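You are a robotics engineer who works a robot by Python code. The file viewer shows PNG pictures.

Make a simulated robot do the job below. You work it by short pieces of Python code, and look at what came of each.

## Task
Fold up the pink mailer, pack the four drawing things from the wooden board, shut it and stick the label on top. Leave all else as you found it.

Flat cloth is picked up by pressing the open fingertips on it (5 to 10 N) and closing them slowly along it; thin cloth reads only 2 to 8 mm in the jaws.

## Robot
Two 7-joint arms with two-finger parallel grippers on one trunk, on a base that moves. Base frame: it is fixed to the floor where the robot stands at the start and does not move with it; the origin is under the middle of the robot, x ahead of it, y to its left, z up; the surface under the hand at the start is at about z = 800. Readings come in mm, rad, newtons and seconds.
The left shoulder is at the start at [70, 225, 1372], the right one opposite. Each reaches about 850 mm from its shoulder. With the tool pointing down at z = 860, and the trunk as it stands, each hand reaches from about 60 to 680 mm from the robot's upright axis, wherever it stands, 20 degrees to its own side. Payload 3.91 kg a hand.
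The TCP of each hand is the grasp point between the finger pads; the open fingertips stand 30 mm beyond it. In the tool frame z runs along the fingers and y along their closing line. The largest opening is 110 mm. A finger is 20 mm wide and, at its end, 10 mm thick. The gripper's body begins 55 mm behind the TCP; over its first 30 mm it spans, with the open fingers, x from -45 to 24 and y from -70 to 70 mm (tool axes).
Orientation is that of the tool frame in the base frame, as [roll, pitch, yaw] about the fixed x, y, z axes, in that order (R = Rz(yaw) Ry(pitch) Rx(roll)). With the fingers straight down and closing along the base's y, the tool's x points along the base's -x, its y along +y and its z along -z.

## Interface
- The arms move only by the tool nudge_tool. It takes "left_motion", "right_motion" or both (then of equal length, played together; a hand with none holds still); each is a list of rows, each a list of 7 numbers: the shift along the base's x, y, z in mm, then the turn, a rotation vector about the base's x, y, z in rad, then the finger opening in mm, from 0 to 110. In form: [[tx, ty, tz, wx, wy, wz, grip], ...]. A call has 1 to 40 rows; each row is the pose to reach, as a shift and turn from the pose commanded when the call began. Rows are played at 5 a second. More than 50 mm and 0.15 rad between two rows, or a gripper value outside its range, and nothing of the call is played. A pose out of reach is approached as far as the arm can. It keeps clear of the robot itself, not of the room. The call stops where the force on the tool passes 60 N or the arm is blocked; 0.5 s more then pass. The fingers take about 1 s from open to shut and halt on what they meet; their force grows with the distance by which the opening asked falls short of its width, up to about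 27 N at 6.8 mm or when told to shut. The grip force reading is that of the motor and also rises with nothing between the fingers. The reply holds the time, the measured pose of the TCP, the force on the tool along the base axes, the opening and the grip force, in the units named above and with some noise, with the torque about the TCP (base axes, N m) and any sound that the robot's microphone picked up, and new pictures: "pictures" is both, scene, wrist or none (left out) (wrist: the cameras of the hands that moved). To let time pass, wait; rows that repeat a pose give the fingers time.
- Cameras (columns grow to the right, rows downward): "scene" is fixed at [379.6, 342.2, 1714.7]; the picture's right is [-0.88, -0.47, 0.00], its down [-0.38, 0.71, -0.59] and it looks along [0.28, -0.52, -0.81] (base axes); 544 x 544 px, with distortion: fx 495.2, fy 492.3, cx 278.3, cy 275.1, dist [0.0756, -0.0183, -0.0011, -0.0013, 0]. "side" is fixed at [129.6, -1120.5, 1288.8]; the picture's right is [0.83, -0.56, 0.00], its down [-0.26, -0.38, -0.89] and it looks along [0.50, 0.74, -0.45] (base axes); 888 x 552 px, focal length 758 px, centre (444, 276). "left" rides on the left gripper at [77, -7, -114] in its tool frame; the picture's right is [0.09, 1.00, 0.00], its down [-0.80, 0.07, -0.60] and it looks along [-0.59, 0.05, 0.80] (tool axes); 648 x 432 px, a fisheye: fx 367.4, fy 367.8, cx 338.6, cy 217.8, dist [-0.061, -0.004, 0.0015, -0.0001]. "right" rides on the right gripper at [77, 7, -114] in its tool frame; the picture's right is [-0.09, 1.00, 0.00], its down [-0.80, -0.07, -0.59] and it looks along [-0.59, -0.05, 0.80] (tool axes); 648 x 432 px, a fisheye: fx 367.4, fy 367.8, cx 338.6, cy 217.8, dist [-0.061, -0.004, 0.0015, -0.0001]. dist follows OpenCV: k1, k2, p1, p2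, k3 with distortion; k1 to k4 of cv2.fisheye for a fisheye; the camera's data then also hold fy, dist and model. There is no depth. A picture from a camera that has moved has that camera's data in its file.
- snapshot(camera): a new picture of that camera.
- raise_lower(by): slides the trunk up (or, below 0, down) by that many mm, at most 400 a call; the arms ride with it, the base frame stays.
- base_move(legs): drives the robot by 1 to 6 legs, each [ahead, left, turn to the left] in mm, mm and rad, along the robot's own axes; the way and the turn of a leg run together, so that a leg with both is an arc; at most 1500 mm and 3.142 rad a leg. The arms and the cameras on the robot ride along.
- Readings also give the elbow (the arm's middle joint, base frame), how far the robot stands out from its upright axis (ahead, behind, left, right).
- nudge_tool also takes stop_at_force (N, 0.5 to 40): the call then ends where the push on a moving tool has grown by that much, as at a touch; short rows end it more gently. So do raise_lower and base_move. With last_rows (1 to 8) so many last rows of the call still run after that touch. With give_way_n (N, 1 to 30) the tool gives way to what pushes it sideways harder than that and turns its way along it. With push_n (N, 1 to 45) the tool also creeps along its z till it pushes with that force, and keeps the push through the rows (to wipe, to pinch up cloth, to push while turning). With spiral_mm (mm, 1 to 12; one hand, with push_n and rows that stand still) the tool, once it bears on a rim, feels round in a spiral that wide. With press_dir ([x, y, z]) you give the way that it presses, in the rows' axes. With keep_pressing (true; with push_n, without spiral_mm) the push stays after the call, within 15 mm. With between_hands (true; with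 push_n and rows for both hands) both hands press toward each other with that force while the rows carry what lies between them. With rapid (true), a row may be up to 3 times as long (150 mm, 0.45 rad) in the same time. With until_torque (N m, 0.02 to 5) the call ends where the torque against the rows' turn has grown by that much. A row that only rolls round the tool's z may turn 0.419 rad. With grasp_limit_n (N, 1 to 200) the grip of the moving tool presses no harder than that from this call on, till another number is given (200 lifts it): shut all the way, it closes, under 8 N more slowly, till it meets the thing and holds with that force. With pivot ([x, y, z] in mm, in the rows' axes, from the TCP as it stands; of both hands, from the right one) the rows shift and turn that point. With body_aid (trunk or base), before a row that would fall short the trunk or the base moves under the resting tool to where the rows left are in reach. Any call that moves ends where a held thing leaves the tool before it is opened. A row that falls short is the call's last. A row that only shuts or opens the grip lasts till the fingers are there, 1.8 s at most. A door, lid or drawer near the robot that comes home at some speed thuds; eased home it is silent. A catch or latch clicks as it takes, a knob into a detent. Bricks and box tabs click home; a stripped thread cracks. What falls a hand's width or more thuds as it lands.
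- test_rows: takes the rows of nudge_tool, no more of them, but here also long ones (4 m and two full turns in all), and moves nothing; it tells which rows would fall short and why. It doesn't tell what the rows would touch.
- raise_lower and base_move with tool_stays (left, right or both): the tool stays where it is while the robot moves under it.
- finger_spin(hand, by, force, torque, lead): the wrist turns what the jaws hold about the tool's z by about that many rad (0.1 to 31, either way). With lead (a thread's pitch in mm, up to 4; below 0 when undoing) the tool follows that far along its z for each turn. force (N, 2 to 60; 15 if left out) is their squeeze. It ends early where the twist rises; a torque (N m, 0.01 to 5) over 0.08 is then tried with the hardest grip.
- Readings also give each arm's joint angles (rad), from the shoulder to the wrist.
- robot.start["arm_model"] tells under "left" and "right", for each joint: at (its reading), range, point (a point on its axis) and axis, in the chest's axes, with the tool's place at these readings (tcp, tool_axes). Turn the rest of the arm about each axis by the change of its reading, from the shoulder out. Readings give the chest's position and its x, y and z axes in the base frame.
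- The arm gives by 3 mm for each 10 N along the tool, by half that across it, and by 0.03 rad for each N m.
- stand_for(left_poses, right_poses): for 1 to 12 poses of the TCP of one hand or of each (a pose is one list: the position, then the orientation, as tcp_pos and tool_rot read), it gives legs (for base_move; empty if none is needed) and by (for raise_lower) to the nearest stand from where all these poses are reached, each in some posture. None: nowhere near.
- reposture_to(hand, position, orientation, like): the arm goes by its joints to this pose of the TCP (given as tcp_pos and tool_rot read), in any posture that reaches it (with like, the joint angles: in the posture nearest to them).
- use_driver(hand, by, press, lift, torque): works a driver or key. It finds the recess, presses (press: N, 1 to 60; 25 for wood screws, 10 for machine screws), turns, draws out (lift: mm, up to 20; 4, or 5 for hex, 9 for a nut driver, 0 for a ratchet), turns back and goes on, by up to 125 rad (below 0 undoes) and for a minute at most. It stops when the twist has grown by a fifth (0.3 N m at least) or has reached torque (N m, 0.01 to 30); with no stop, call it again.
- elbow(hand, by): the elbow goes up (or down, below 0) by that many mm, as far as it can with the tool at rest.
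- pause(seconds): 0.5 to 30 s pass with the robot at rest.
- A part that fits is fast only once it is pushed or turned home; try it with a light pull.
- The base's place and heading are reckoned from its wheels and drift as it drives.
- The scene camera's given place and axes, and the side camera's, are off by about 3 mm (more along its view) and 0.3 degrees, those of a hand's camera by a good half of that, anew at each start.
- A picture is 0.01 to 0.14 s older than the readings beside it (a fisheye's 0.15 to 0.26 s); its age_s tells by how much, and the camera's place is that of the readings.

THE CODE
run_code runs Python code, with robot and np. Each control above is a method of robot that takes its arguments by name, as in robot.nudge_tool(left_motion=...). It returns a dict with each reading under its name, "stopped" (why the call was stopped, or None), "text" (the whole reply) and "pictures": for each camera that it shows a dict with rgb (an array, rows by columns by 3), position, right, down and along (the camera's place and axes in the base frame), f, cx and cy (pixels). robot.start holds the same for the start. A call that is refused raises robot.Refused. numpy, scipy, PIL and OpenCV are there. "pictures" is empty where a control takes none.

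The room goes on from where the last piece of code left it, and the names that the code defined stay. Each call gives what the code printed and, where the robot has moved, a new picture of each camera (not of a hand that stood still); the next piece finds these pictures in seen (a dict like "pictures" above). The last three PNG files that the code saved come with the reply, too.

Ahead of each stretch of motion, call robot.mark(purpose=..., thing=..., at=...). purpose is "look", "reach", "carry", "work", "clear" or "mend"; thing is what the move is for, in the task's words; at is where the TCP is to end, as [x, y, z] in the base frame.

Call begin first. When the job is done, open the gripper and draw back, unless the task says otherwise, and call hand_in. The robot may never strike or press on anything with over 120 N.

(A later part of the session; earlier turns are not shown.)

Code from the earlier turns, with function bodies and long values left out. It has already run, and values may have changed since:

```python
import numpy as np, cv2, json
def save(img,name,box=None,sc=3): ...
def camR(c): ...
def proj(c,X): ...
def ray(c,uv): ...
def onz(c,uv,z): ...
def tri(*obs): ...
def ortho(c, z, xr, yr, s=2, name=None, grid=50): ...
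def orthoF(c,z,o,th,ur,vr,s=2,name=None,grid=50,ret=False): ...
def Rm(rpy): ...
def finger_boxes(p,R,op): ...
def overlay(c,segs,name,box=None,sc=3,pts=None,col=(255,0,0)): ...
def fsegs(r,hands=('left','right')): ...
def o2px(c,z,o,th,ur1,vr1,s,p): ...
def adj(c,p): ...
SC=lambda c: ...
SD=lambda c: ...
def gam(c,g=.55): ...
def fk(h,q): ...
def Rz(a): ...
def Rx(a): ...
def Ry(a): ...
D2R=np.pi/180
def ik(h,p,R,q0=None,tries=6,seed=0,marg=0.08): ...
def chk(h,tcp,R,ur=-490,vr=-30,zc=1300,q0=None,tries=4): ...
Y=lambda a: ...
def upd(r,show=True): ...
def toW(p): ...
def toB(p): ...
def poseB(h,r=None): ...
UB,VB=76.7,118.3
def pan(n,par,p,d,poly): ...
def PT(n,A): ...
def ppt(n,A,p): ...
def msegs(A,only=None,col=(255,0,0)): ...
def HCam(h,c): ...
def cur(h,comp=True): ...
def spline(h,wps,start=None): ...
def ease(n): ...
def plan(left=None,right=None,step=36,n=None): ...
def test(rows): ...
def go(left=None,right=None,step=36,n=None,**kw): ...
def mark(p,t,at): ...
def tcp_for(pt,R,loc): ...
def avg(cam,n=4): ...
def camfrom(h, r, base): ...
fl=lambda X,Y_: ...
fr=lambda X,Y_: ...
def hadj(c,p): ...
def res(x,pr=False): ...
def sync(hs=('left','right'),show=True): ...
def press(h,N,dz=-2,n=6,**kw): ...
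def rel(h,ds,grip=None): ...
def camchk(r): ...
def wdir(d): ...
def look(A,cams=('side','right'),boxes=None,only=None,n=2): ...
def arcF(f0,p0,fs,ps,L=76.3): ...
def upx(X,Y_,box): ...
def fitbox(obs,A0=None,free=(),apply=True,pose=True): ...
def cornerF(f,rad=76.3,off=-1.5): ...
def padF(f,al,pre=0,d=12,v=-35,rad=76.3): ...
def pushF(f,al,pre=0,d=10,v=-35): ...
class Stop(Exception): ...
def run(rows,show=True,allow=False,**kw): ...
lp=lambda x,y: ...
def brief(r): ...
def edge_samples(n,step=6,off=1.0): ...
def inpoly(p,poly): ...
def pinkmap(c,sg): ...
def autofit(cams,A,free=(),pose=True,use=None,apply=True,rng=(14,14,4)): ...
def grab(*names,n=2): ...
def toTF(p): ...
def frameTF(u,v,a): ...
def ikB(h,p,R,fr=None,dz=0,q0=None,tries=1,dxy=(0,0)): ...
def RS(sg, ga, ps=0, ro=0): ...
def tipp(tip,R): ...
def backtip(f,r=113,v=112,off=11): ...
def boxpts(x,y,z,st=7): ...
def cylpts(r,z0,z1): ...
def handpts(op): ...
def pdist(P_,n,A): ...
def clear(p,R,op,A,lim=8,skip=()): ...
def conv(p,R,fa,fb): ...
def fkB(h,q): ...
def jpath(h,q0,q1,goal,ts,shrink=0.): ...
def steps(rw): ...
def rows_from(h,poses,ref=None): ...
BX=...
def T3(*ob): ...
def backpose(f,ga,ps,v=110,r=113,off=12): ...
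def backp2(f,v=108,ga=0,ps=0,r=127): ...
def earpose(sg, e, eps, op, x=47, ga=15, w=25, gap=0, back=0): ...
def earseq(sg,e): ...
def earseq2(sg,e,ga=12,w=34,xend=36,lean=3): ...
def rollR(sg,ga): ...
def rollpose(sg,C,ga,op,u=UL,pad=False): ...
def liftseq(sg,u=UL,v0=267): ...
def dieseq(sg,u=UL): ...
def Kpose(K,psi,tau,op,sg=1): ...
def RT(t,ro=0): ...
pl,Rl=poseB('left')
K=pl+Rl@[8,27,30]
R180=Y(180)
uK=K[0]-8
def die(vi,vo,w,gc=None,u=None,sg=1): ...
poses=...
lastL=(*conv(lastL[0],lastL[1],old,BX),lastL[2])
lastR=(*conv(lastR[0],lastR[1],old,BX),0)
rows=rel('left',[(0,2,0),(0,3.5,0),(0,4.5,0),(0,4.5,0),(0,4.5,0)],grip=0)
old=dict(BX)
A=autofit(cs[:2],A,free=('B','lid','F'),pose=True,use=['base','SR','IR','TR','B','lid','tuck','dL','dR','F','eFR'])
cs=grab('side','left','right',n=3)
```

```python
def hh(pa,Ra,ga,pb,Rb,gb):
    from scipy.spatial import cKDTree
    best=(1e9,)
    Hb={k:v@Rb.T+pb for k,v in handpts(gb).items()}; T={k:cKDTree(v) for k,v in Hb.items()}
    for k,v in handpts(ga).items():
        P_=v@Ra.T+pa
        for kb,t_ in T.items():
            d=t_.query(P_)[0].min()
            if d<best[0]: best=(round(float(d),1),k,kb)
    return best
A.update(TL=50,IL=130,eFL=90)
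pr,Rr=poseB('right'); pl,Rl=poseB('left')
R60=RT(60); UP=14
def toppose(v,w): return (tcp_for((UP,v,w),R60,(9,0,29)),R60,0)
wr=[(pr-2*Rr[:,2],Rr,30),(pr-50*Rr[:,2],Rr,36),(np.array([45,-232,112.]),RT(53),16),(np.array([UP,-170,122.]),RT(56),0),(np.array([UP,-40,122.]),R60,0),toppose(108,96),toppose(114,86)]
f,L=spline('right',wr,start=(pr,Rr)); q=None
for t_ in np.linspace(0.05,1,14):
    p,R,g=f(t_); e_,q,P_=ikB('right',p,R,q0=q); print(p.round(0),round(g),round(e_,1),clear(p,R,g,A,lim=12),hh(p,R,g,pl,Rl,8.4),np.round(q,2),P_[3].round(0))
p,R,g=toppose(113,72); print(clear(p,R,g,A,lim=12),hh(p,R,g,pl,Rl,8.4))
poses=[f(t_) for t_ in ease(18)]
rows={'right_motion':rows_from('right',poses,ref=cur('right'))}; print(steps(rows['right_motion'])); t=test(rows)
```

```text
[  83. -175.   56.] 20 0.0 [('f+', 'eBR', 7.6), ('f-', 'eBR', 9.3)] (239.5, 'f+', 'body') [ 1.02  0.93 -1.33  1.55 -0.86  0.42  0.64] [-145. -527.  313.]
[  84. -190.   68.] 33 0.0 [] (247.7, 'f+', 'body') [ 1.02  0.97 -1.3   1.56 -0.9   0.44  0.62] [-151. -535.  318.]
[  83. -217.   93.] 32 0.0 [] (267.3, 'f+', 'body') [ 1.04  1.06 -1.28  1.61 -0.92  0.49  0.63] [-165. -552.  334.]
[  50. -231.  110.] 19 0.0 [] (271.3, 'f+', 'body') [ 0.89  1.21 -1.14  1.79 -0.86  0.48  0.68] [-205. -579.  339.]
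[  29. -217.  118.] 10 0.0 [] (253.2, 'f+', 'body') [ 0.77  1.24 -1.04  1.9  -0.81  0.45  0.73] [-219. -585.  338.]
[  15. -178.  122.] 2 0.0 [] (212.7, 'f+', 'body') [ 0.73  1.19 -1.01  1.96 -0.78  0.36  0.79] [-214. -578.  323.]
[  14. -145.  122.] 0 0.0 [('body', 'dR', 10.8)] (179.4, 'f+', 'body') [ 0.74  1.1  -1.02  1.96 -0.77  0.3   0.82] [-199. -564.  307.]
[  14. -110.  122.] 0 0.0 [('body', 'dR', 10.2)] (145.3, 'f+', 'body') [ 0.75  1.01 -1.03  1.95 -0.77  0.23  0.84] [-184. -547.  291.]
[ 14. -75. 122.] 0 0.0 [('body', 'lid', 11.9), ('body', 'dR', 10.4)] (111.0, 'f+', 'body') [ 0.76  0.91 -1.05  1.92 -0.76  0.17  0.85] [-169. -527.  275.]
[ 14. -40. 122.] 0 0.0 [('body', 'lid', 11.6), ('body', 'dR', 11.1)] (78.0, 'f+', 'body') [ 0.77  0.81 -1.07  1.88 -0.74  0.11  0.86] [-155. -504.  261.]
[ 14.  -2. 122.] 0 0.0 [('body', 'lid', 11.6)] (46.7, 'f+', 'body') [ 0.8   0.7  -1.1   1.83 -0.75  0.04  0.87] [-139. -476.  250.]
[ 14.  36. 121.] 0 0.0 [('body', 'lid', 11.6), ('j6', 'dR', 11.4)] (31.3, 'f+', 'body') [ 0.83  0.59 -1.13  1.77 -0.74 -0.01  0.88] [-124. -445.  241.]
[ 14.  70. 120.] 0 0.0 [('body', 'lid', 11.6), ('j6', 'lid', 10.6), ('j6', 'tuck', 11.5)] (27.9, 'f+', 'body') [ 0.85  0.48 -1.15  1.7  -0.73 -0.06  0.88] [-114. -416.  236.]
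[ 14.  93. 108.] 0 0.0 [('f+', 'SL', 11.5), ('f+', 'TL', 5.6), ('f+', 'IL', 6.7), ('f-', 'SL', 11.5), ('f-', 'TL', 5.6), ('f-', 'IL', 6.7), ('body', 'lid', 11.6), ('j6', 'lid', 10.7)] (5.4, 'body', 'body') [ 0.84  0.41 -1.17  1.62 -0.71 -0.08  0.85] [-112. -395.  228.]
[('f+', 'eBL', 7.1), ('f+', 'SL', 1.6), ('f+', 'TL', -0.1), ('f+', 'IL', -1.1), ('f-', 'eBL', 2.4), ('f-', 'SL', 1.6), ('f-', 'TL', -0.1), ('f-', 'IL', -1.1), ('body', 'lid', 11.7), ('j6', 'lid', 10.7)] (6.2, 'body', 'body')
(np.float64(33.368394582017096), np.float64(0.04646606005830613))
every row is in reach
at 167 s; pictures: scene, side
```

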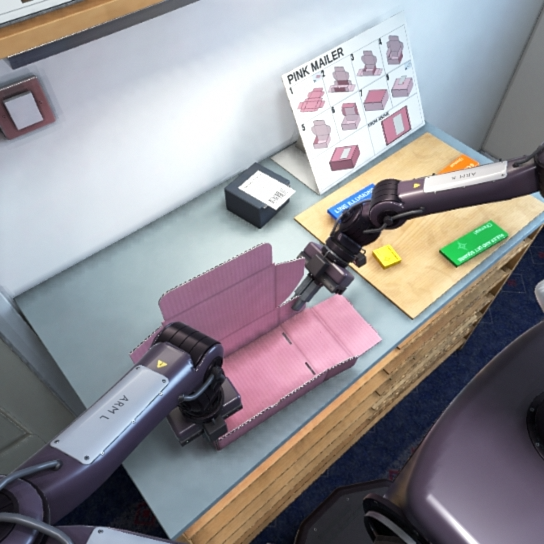

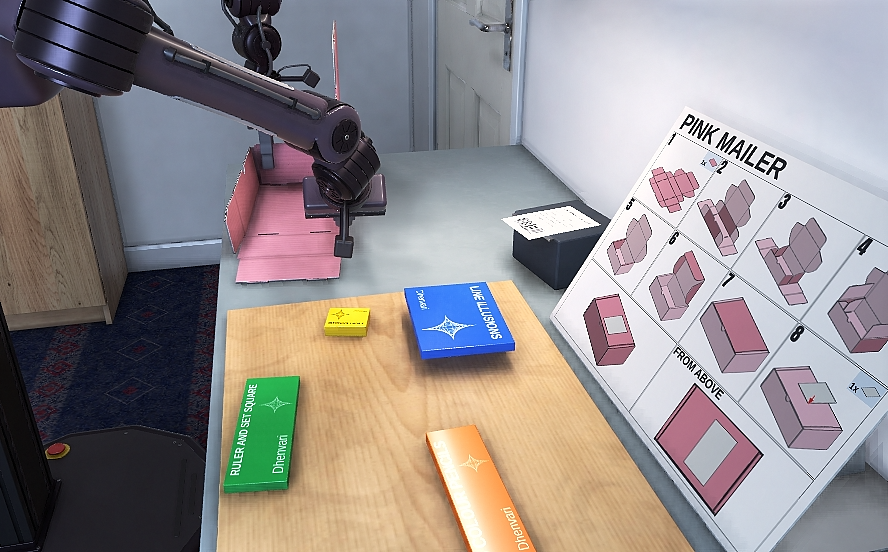

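```python
R70=RT(72); UP=17
def toppose(v,w): return (tcp_for((UP,v,w),R70,(9,0,29)),R70,0)
wr=[(pr-2*Rr[:,2],Rr,30),(pr-50*Rr[:,2],Rr,36),(np.array([45,-232,108.]),RT(54),16),(np.array([UP-4,-170,118.]),RT(62),0),(np.array([UP-2,-40,116.]),R70,0),toppose(104,94),toppose(114,86)]
f,L=spline('right',wr,start=(pr,Rr)); q=None; ok=True
for t_ in np.linspace(0.3,1,9):
    p,R,g=f(t_); e_,q,P_=ikB('right',p,R,q0=q); print(p.round(0),round(g),round(e_,1),clear(p,R,g,A,lim=9),hh(p,R,g,pl,Rl,8.4),np.round(q,2),P_[3].round(0))
p,R,g=toppose(113,72); print(hh(p,R,g,pl,Rl,8.4))
poses=[f(t_) for t_ in ease(18)]; poses=[(pr,Rr,30)]+poses+[poses[-1]]
rows={'right_motion':rows_from('right',poses,ref=cur('right'))}; print(steps(rows['right_motion'])); t=test(rows)
if 'every row' in t['text'] and hh(*wr[-1],pl,Rl,8.4)[0]>10:
    mark('reach','pink mailer: top of the left wall',poses[-1][0])
    r=run(rows); lastR=poses[-1]
    cs=grab('side','scene')
    old=dict(BX); old['c']=BX['c'].copy()
    A=autofit(cs[:2],A,free=('B','lid','F'),pose=True,use=['base','SR','IR','TR','B','lid','tuck','dL','dR','F','eFR','eBR'])
    lastR=(*conv(lastR[0],lastR[1],old,BX),0); print(poseB('left')[0],poseB('right')[0])
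    cams=look(A,cams=('left','right'),boxes=[(200,0,500,250),(160,0,520,260)])
```

```text
[  41. -231.  109.] 15 0.0 [] (269.0, 'f+', 'body') [ 0.88  1.25 -1.18  1.83 -0.77  0.51  0.71] [-214. -585.  346.]
[  18. -195.  117.] 5 0.0 [] (229.7, 'f+', 'body') [ 0.68  1.23 -1.    1.92 -0.72  0.46  0.74] [-224. -584.  327.]
[  13. -153.  118.] 0 0.0 [] (187.2, 'f+', 'body') [ 0.61  1.13 -0.95  1.93 -0.69  0.41  0.75] [-215. -570.  301.]
[  14. -113.  117.] 0 0.0 [] (147.4, 'f+', 'body') [ 0.6   1.01 -0.95  1.9  -0.67  0.35  0.75] [-203. -551.  276.]
[ 14. -71. 117.] 0 0.0 [] (107.3, 'f+', 'body') [ 0.59  0.89 -0.96  1.86 -0.65  0.3   0.74] [-191. -526.  251.]
[ 15. -30. 116.] 0 0.0 [] (69.5, 'f+', 'body') [ 0.6   0.77 -0.98  1.81 -0.63  0.26  0.72] [-179. -499.  230.]
[ 16.  12. 115.] 0 0.0 [('j6', 'dR', 7.3)] (39.1, 'f+', 'body') [ 0.63  0.65 -1.01  1.75 -0.63  0.18  0.72] [-163. -468.  217.]
[ 17.  54. 114.] 0 0.0 [('body', 'lid', 8.9), ('j6', 'dR', 7.5)] (30.8, 'f+', 'body') [ 0.67  0.53 -1.05  1.68 -0.62  0.12  0.71] [-150. -435.  207.]
[ 17.  89. 104.] 0 0.0 [('f+', 'TL', 5.7), ('f+', 'IL', 6.8), ('f-', 'TL', 5.7), ('f-', 'IL', 6.8), ('body', 'lid', 8.7), ('j6', 'lid', 7.8)] (18.2, 'body', 'body') [ 0.69  0.43 -1.08  1.59 -0.59  0.09  0.68] [-142. -404.  200.]
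(19.1, 'body', 'body')
(np.float64(32.43586544973997), np.float64(0.05627948951207879))
every row is in reach
t 171.9 stopped: None
  left p [-53.4 114.7  65.9] zyx [-179.8    0.2    0.2] F [ 0.8 -0.4  0.9]  T [0.12 0.07 0.02] op 8.4 g 26.1 q [ 1.8   0.72 -2.13  2.02 -1.13 -0.02 -0.44]
  right p [ 15.7  89.4 102.8] zyx [90.1  0.2 72.2] F [ 0.2 -0.9  0.1]  T [-0.01 -0.03 -0.02] op 0.0 g 19.1 q [ 1.18  0.49 -1.8   1.62 -0.02  0.21  1.11]
  | stops so far: 2, the hardest at 89 N
autofit shift [ 1.08 -0.98 -0.14] {'B': 88.0, 'lid': 2.2, 'F': 82.4} -221
[-54.78 115.55  65.87] [ 14.44  90.4  102.77]
at 172 s; pictures: scene, right, side, a.png, b.png
```

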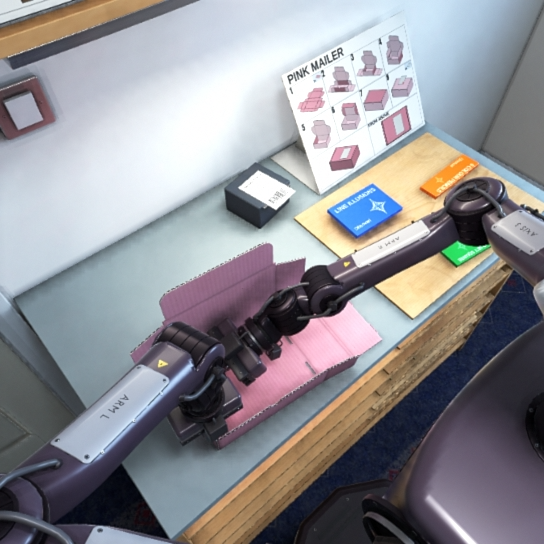

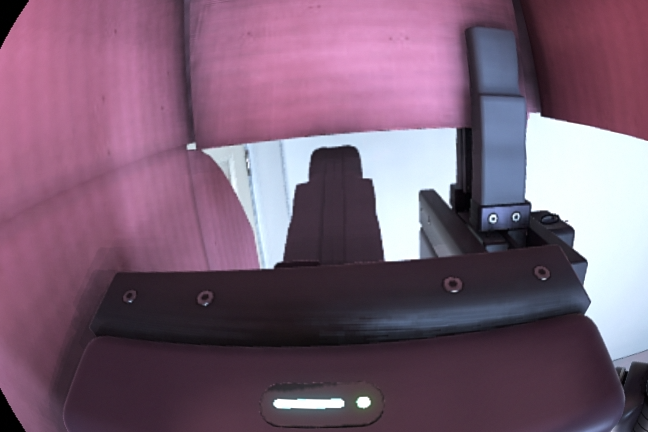

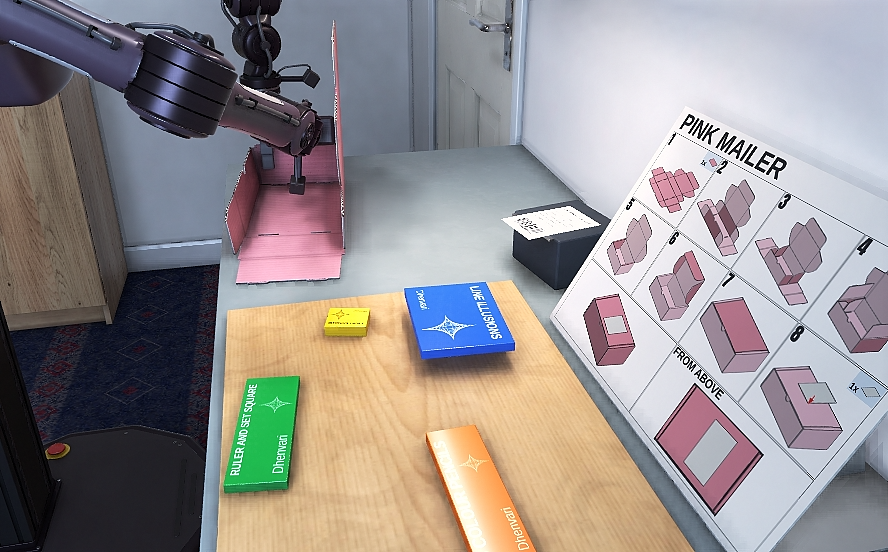

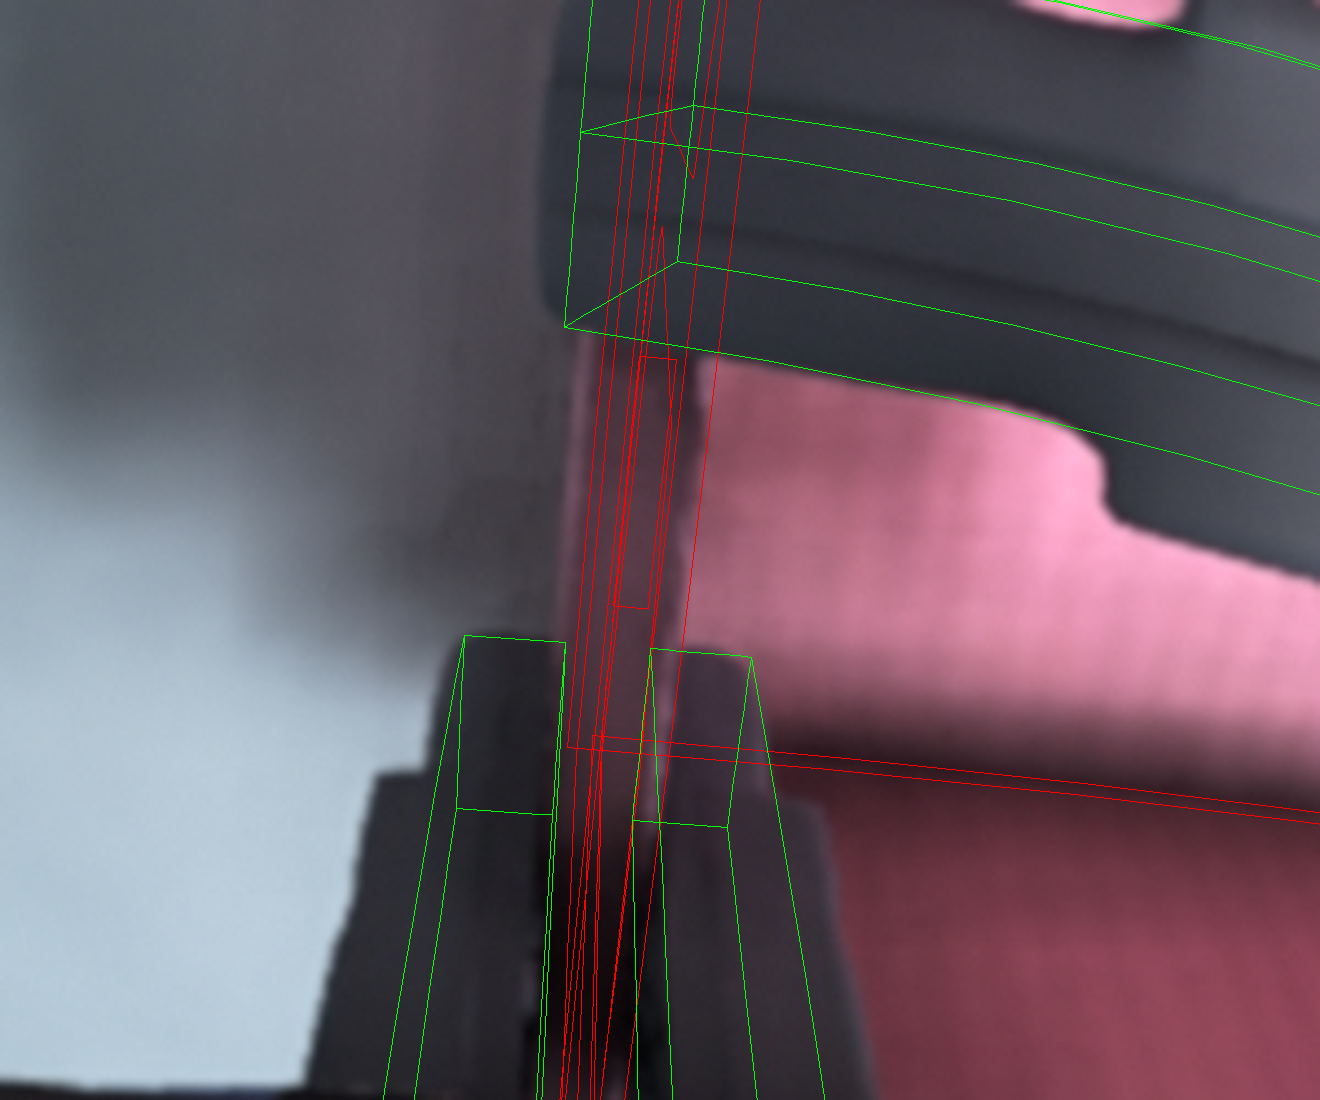

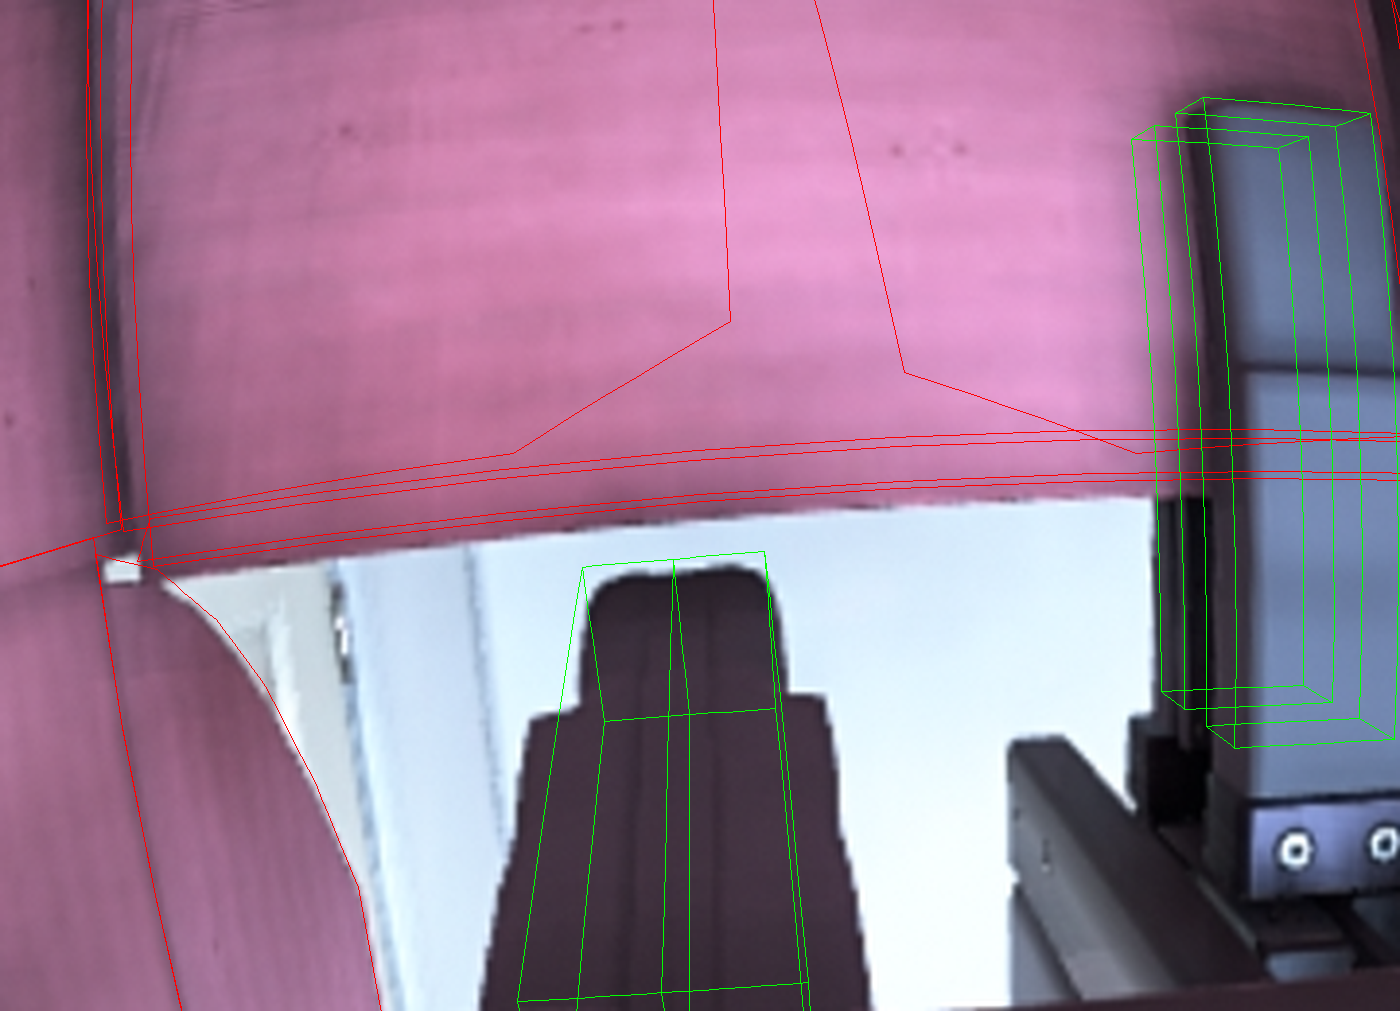

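```python
dz=[-3,-6,-7.5,-9,-10.5,-12,-13.5,-15,-15,-15]
rows=rel('right',[(0,-1,d) for d in dz]); rows['left_motion']=[[0,0,0,0,0,0,0 if i<1 else 5.5] for i in range(len(dz))]
mark('work','pink mailer: press the left wall home',lastR[0]+[0,-1,-10])
r=run(rows,stop_at_force=38)
cs=grab('side','left','right',n=3)
overlay(cs[2],msegs(A,['SL','TL','IL','F','base','B']),'b.png',(160,0,520,260),3.8); save(cs[0]['rgb'],'a.png',(225,125,355,215),10)
```

```text
t 174.1 stopped: None
  left p [-54.6 115.2  65.8] zyx [-179.6    0.3    0.2] F [1.  2.1 0.8] Fm [1.76 1.69 0.22] T [0.07 0.05 0.  ] op 8.7 g 11.5 q [ 1.79  0.72 -2.13  2.01 -1.13 -0.01 -0.45]
  right p [14.9 90.2 97. ] zyx [90.4  0.4 73.3] F [-0.7 -1.3 12.7] Fm [-0.2  -1.52 12.59] T [ 0.27  0.03 -0.03] op 0.0 g 19.7 q [ 1.16  0.48 -1.8   1.59  0.    0.23  1.08]
  | stops so far: 2, the hardest at 89 N
at 174 s; pictures: scene, right, side, b.png, a.png
```

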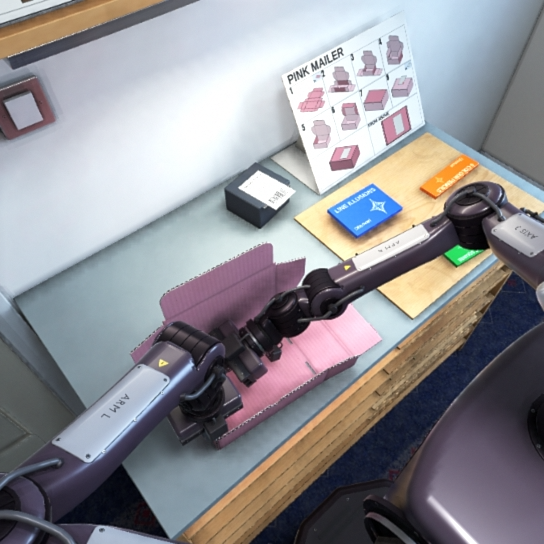

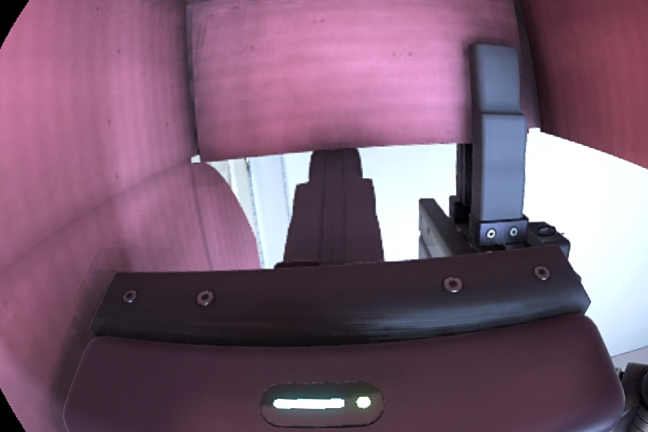

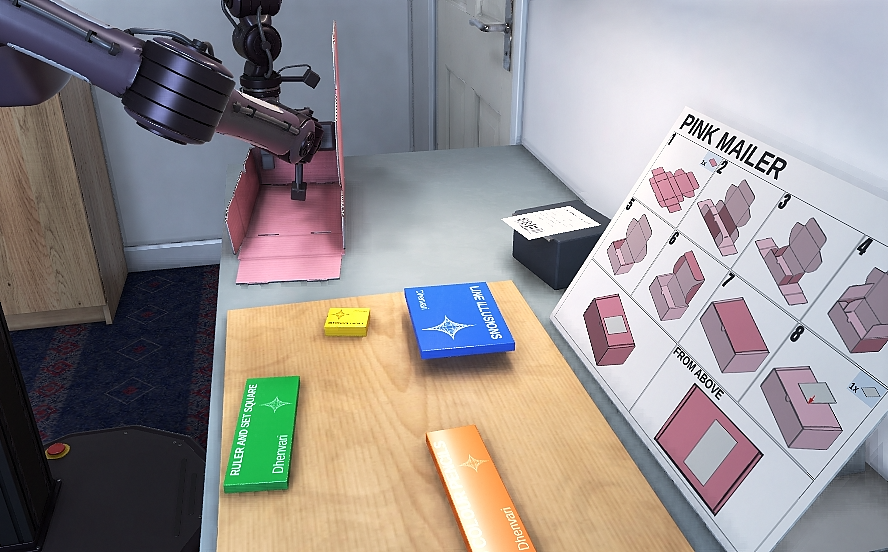

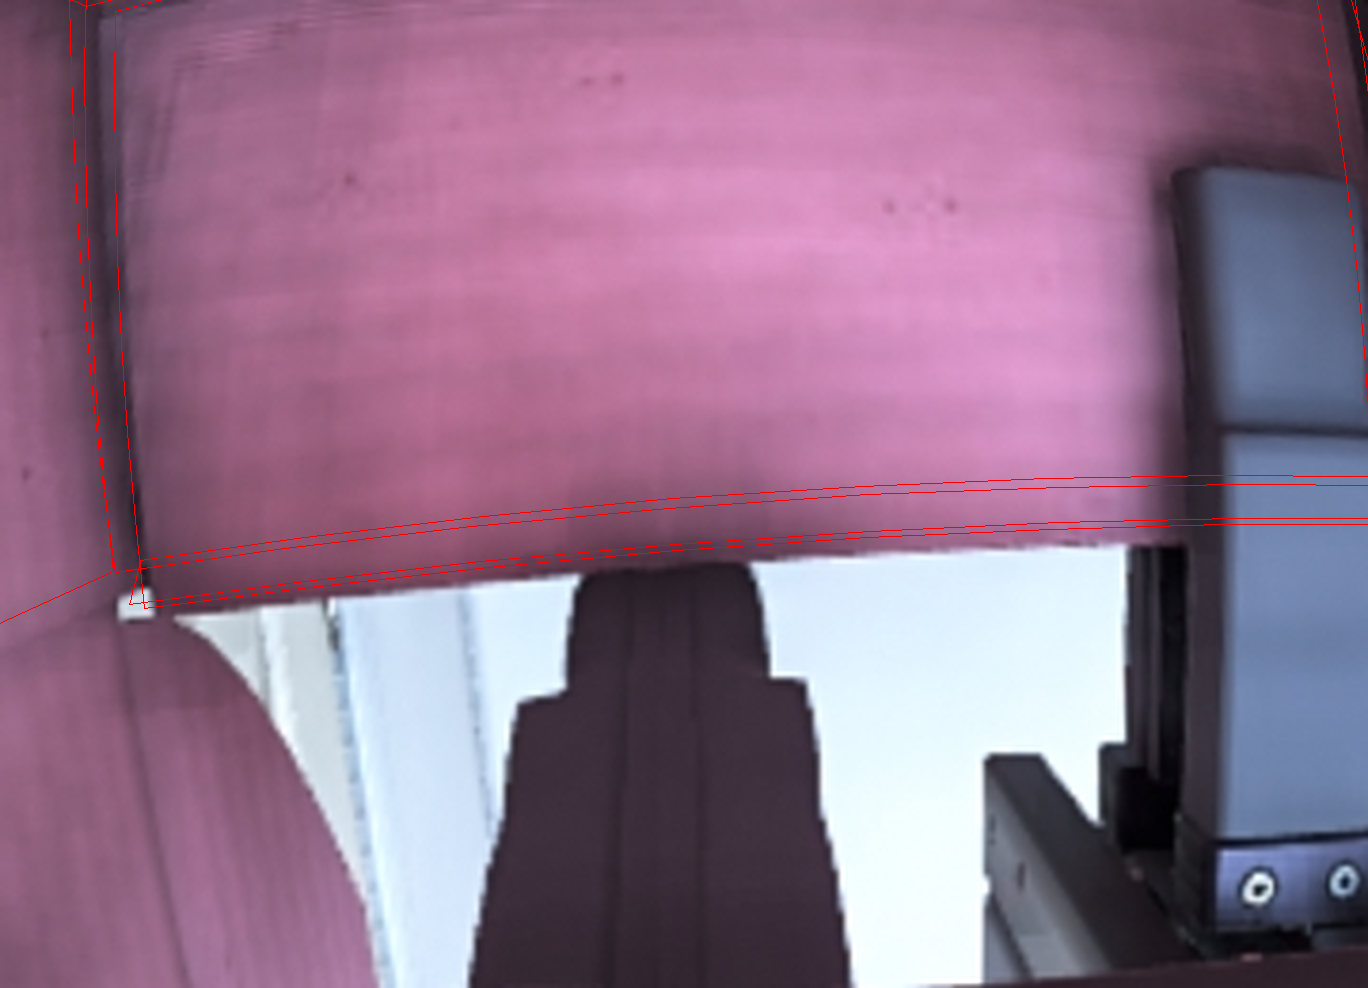

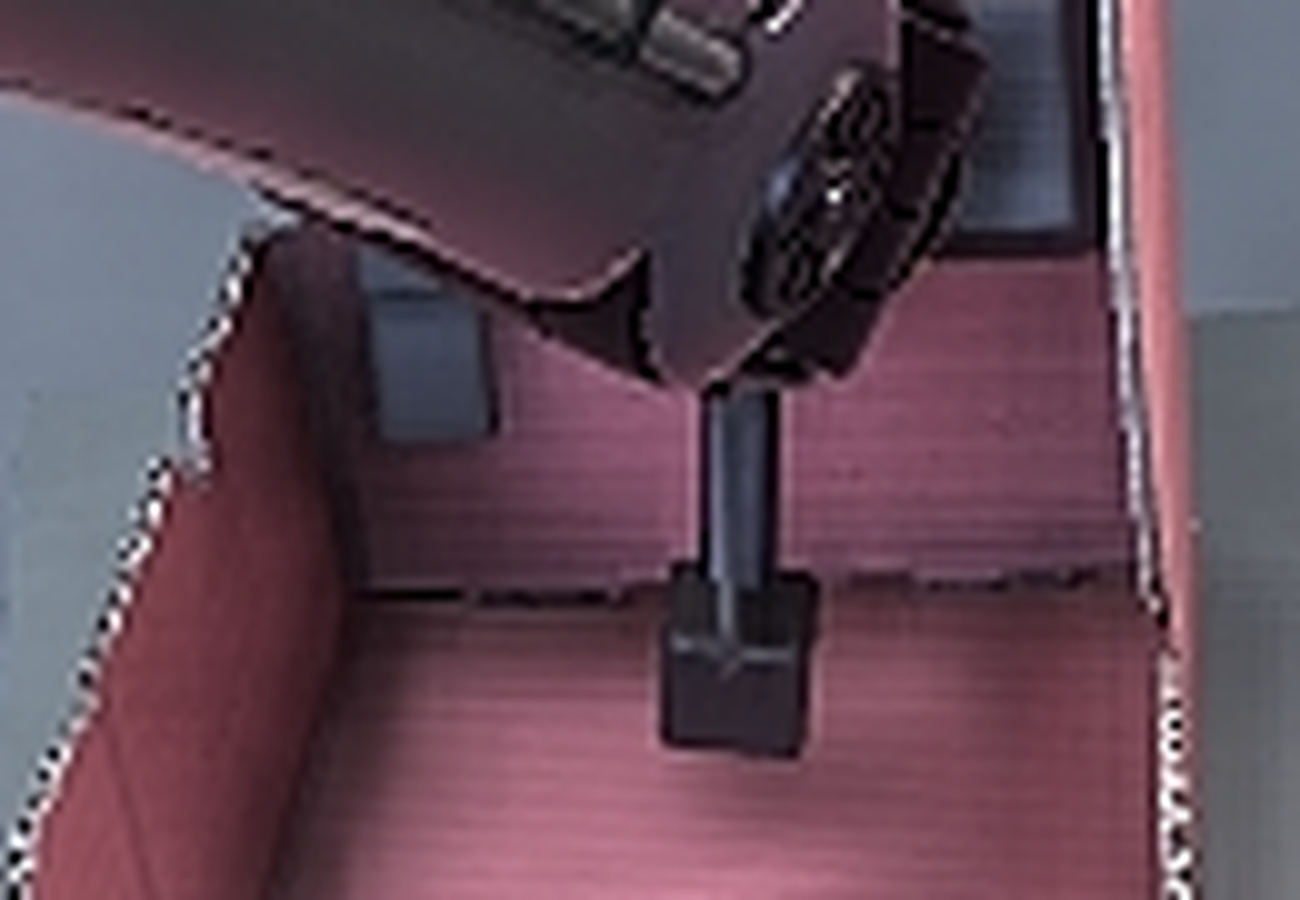

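```python
dz=[-2.5,-5,-7.5,-10,-12.5,-15,-15,-15]
rows=rel('right',[(0,0,d) for d in dz])
mark('work','pink mailer: press the left wall home',poseB('right')[0]+[0,0,-4])
r=run(rows,stop_at_force=28)
cs=grab('side','left','right',n=3)
overlay(cs[2],msegs(A,['SL','TL','IL','F','base','B']),'b.png',(160,0,600,260),3.1); save(cs[0]['rgb'],'a.png',(225,125,355,215),10)
```

```text
t 175.9 stopped: None
  left p [-54.6 115.2  65.8] zyx [-179.6    0.3    0.3] F [2.2 3.  0.2] Fm [3.3  3.36 0.49] T [-0.02  0.09 -0.04] op 8.7 g 12.6 q [ 1.79  0.71 -2.13  2.   -1.13 -0.01 -0.45]
  right p [16.5 91.2 95.5] zyx [90.8  0.8 75.1] F [-3.  -3.9 33.5] Fm [-2.16 -4.21 34.03] T [0.71 0.12 0.05] op 0.0 g 19.7 q [ 1.14  0.47 -1.8   1.56  0.03  0.27  1.07]
  | stops so far: 2, the hardest at 89 N
at 177 s; pictures: scene, side, b.png, a.png
```

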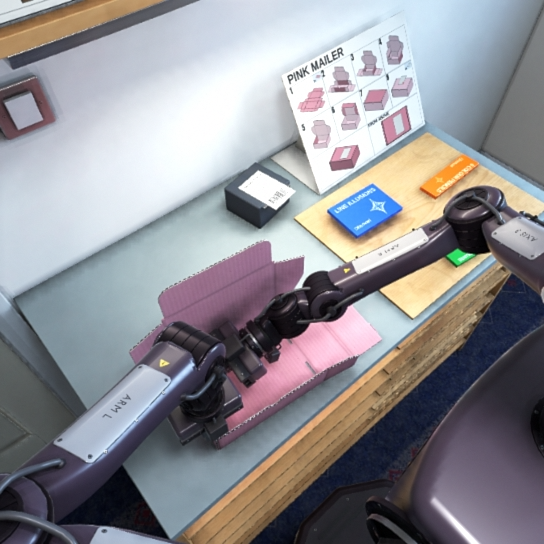

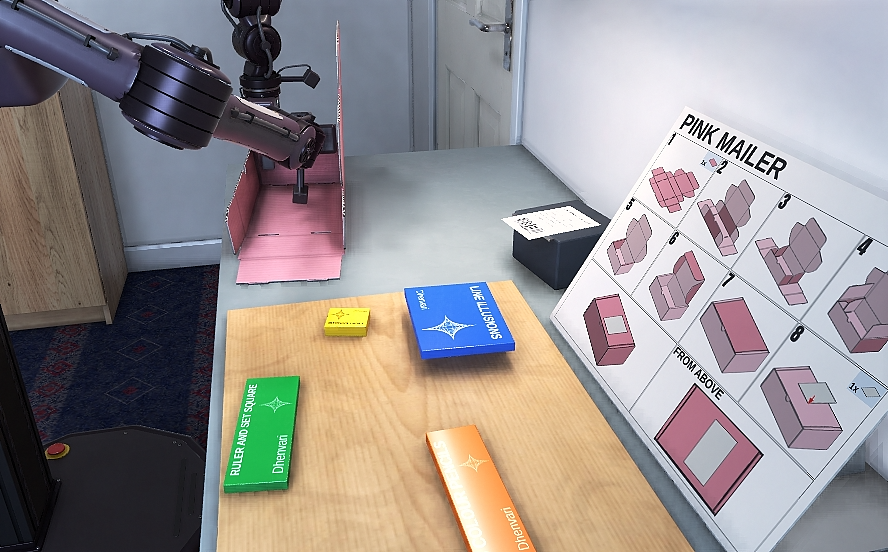

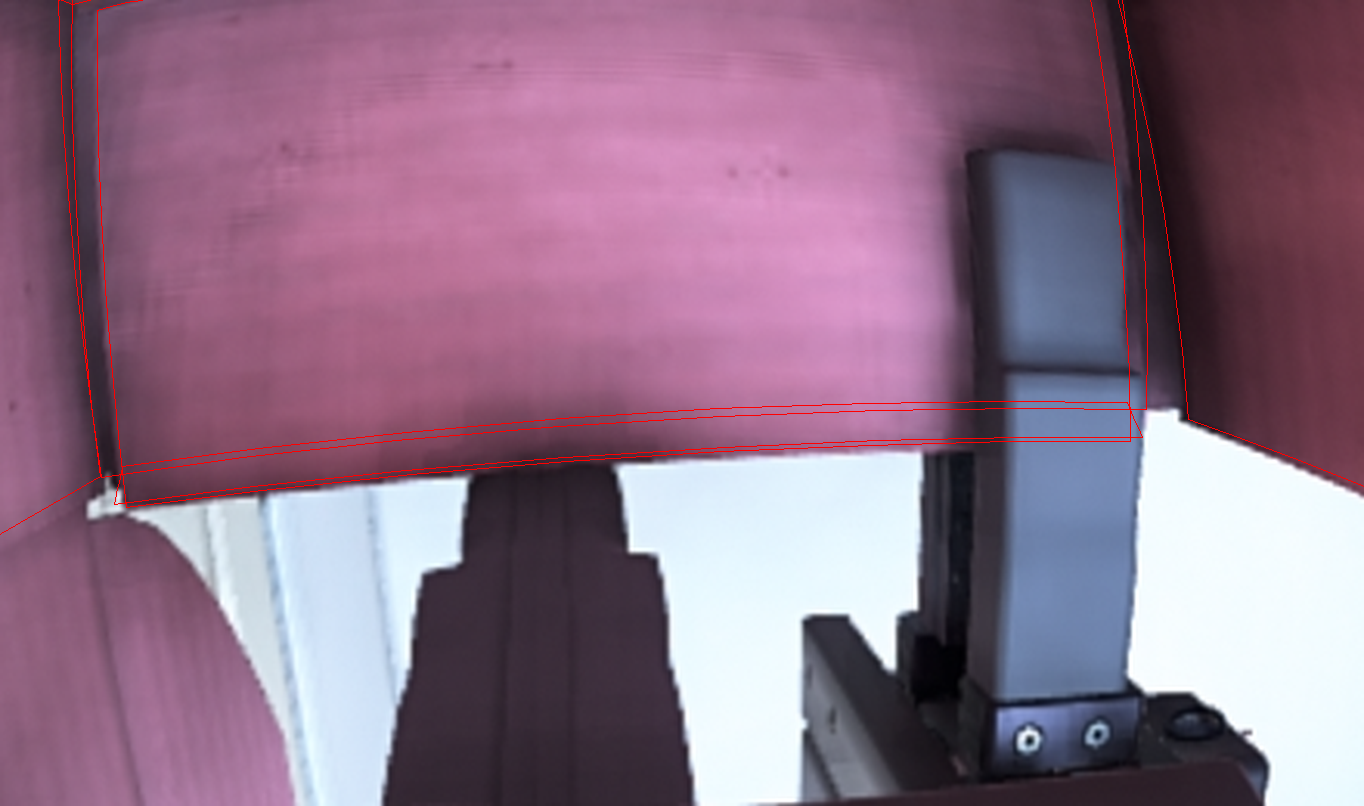

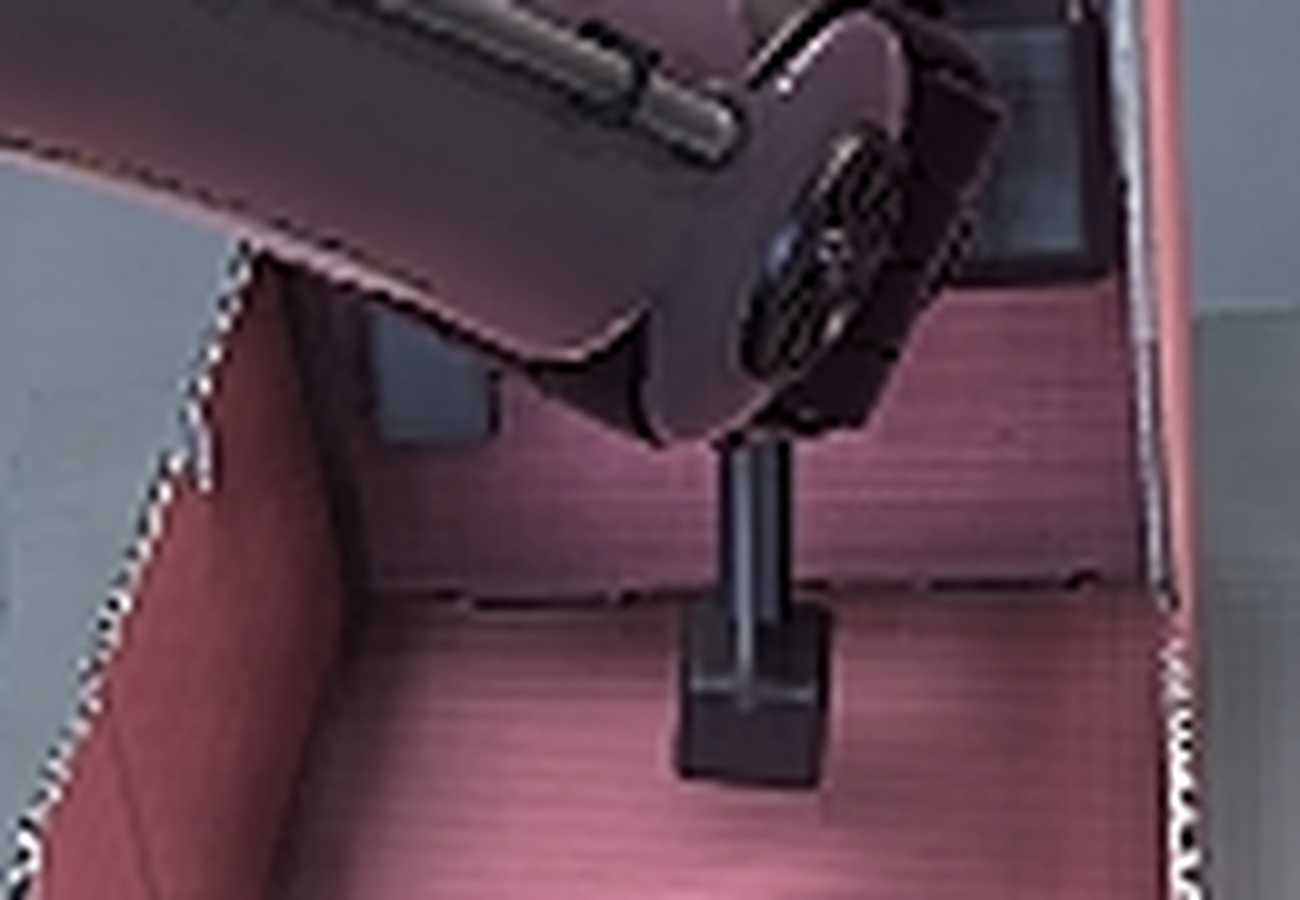

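```python
cs=grab('side','scene','left',n=3)
old=dict(BX); old['c']=BX['c'].copy()
A=autofit(cs[:2],A,free=('B','lid','F'),pose=True,use=['base','SR','IR','TR','B','lid','tuck','dL','dR','F','eFR','eBR'])
pl,Rl=poseB('left'); pr,Rr=poseB('right'); print(pl,pr,pr+Rr@[10,0,27])
print(clear(pr,Rr,0,A,lim=10))
A1=dict(A); A1.update(TL=60,IL=120)
overlay(cs[0],msegs(A1,['SL','TL','IL','F','base','B']),'a.png',(250,170,350,200),13)
save(cs[0]['rgb'],'b.png',(250,170,350,200),13)
save(cs[2]['rgb'],'c.png',(280,40,400,240),5)
```

```text
autofit shift [-0.6  -0.42  0.18] {'B': 85.8, 'lid': 3.6, 'F': 83.3} -223
[-53.62 115.79  65.77] [17.41 91.53 95.47] [ 17.25 115.06  78.87]
[('f+', 'SL', 4.6), ('f+', 'TL', 0.2), ('f+', 'IL', 1.0), ('f-', 'eBL', 7.7), ('f-', 'SL', 4.7), ('f-', 'TL', 0.3), ('f-', 'IL', 1.2), ('body', 'lid', 9.2), ('j6', 'lid', 8.2), ('j6', 'dR', 9.8)]
at 177 s; pictures: a.png, b.png, c.png
```

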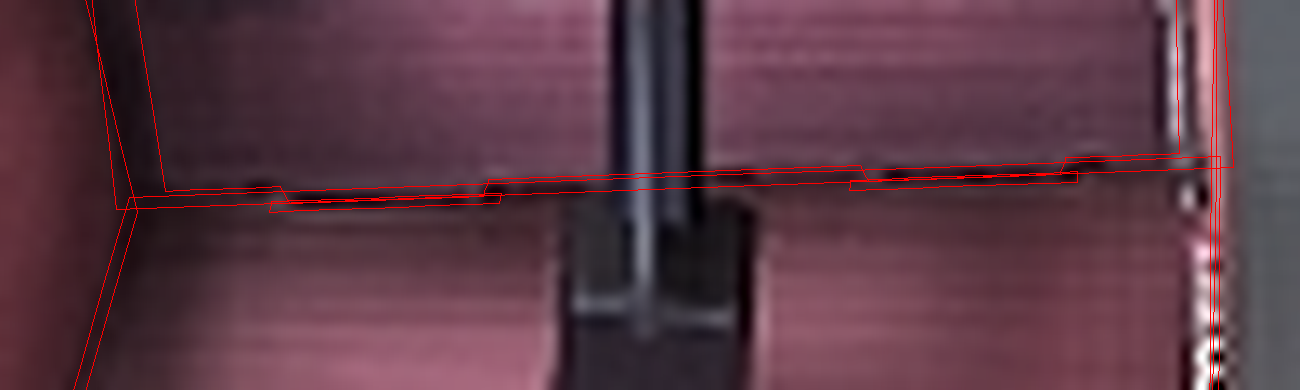

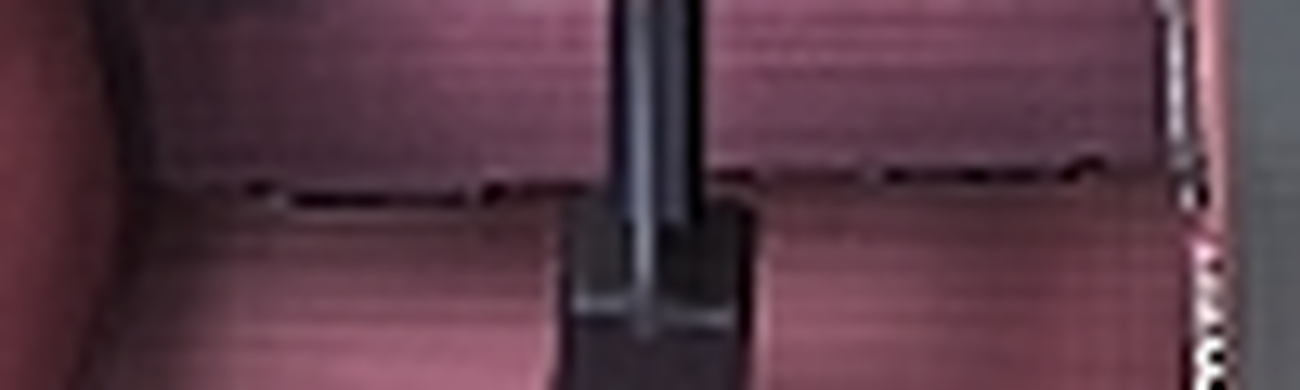

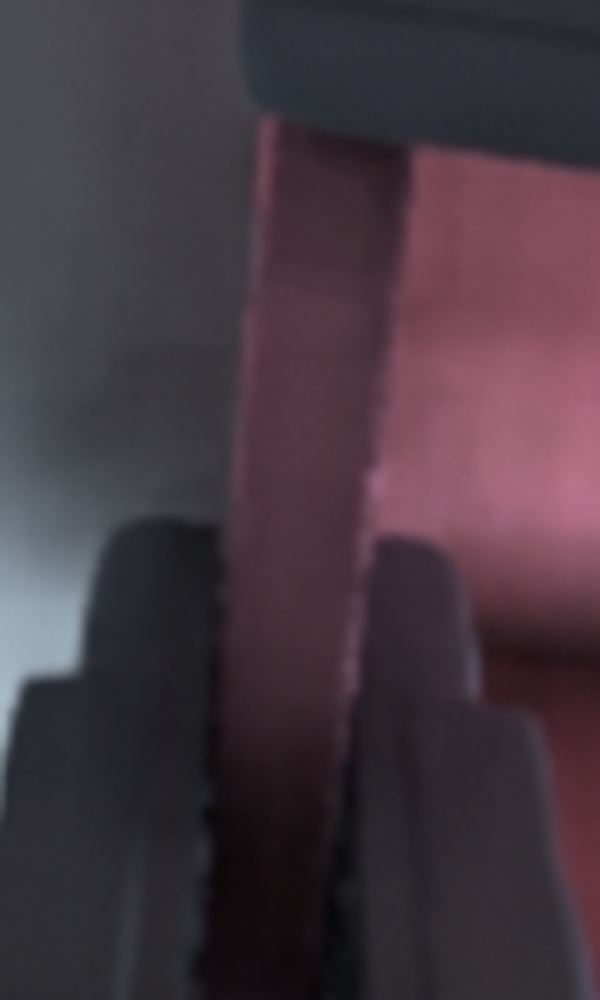

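```python
lastR=(*conv(lastR[0],lastR[1],old,BX),0); lastR=(lastR[0]+[0,-1,-30],lastR[1],0)
A.update(TL=58,IL=122)
VF=-32
def fpose(phi,op,r=55,v=VF,dz=0):
    a=(90-phi)*D2R; R=Ry(-a)@Y(90)
    return (np.array([-UB-r*np.sin(a),v,-1.3+r*np.cos(a)+dz]),R,op)
wr=[(np.array([15,89,104.]),R70,0),(np.array([10,70,118.]),RT(66),0),(np.array([-25,10,128.]),RT(42),10),(np.array([-75,VF,128.]),RT(12,-5),30),fpose(83.3,32,r=112),fpose(83.3,32,r=55)]
f,L=spline('right',wr,start=lastR[:2]); q=None
for t_ in np.linspace(0.1,1,14):
    p,R,g=f(t_); e_,q,P_=ikB('right',p,R,q0=q); print(p.round(0),round(g),round(e_,1),clear(p,R,g,A,lim=9),hh(p,R,g,pl,Rl,8.4),np.round(q,2),P_[3].round(0))
poses=[lastR]*3+[f(t_) for t_ in ease(19)]
rows={'right_motion':rows_from('right',poses,ref=lastR)}; rows['left_motion']=[[0,0,0,0,0,0,0]]*len(poses)
print(steps(rows['right_motion'])); t=test(rows)
```

```text
[ 13.  81. 113.] 0 0.0 [] (24.0, 'body', 'body') [ 0.79  0.49 -1.19  1.64 -0.55  0.08  0.8 ] [-129. -417.  226.]
[  6.  61. 121.] 1 0.0 [] (20.3, 'f+', 'body') [ 0.79  0.52 -1.13  1.73 -0.7  -0.02  0.84] [-130. -428.  231.]
[ -2.  44. 124.] 4 0.0 [] (12.6, 'f+', 'body') [ 0.87  0.57 -1.16  1.8  -0.78 -0.08  0.94] [-121. -438.  248.]
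[-12.  28. 127.] 7 0.0 [] (8.2, 'f+', 'body') [ 0.96  0.6  -1.22  1.86 -0.85 -0.13  1.05] [-110. -445.  271.]
[-22.  14. 128.] 9 0.0 [] (21.5, 'f+', 'body') [ 1.07  0.61 -1.3   1.91 -0.91 -0.15  1.17] [ -97. -446.  295.]
[-31.   3. 128.] 13 0.0 [] (35.0, 'f+', 'body') [ 1.19  0.6  -1.39  1.95 -0.98 -0.18  1.28] [ -85. -443.  320.]
[-42.  -9. 128.] 17 0.0 [] (48.8, 'f-', 'body') [ 1.31  0.58 -1.49  1.99 -1.04 -0.19  1.4 ] [ -73. -435.  347.]
[-53. -20. 128.] 21 0.0 [] (61.9, 'f-', 'body') [ 1.43  0.53 -1.58  2.03 -1.09 -0.19  1.53] [ -62. -421.  376.]
[-63. -28. 128.] 25 0.1 [] (72.5, 'f-', 'body') [ 1.56  0.46 -1.68  2.05 -1.14 -0.16  1.65] [ -53. -400.  407.]
[-73. -32. 128.] 29 0.1 [] (73.8, 'body', 'j6') [ 1.67  0.36 -1.76  2.04 -1.17 -0.12  1.77] [ -48. -371.  438.]
[-82. -32. 125.] 31 0.1 [] (65.7, 'body', 'body') [ 1.76  0.24 -1.83  2.02 -1.2  -0.06  1.88] [ -47. -335.  464.]
[-89. -32. 113.] 32 0.1 [] (53.4, 'body', 'body') [ 1.8   0.11 -1.89  1.97 -1.23 -0.01  1.96] [ -49. -297.  476.]
[-89. -32.  92.] 32 0.1 [] (49.2, 'body', 'body') [ 1.75  0.08 -1.91  1.92 -1.24 -0.05  1.94] [ -47. -288.  459.]
[-83. -32.  53.] 32 0.1 [] (49.3, 'body', 'body') [ 1.6   0.09 -1.92  1.84 -1.26 -0.17  1.86] [ -43. -290.  416.]
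(np.float64(24.62655527605449), np.float64(0.08951339019792902))
every row is in reach
at 177 s; pictures: scene, side
```

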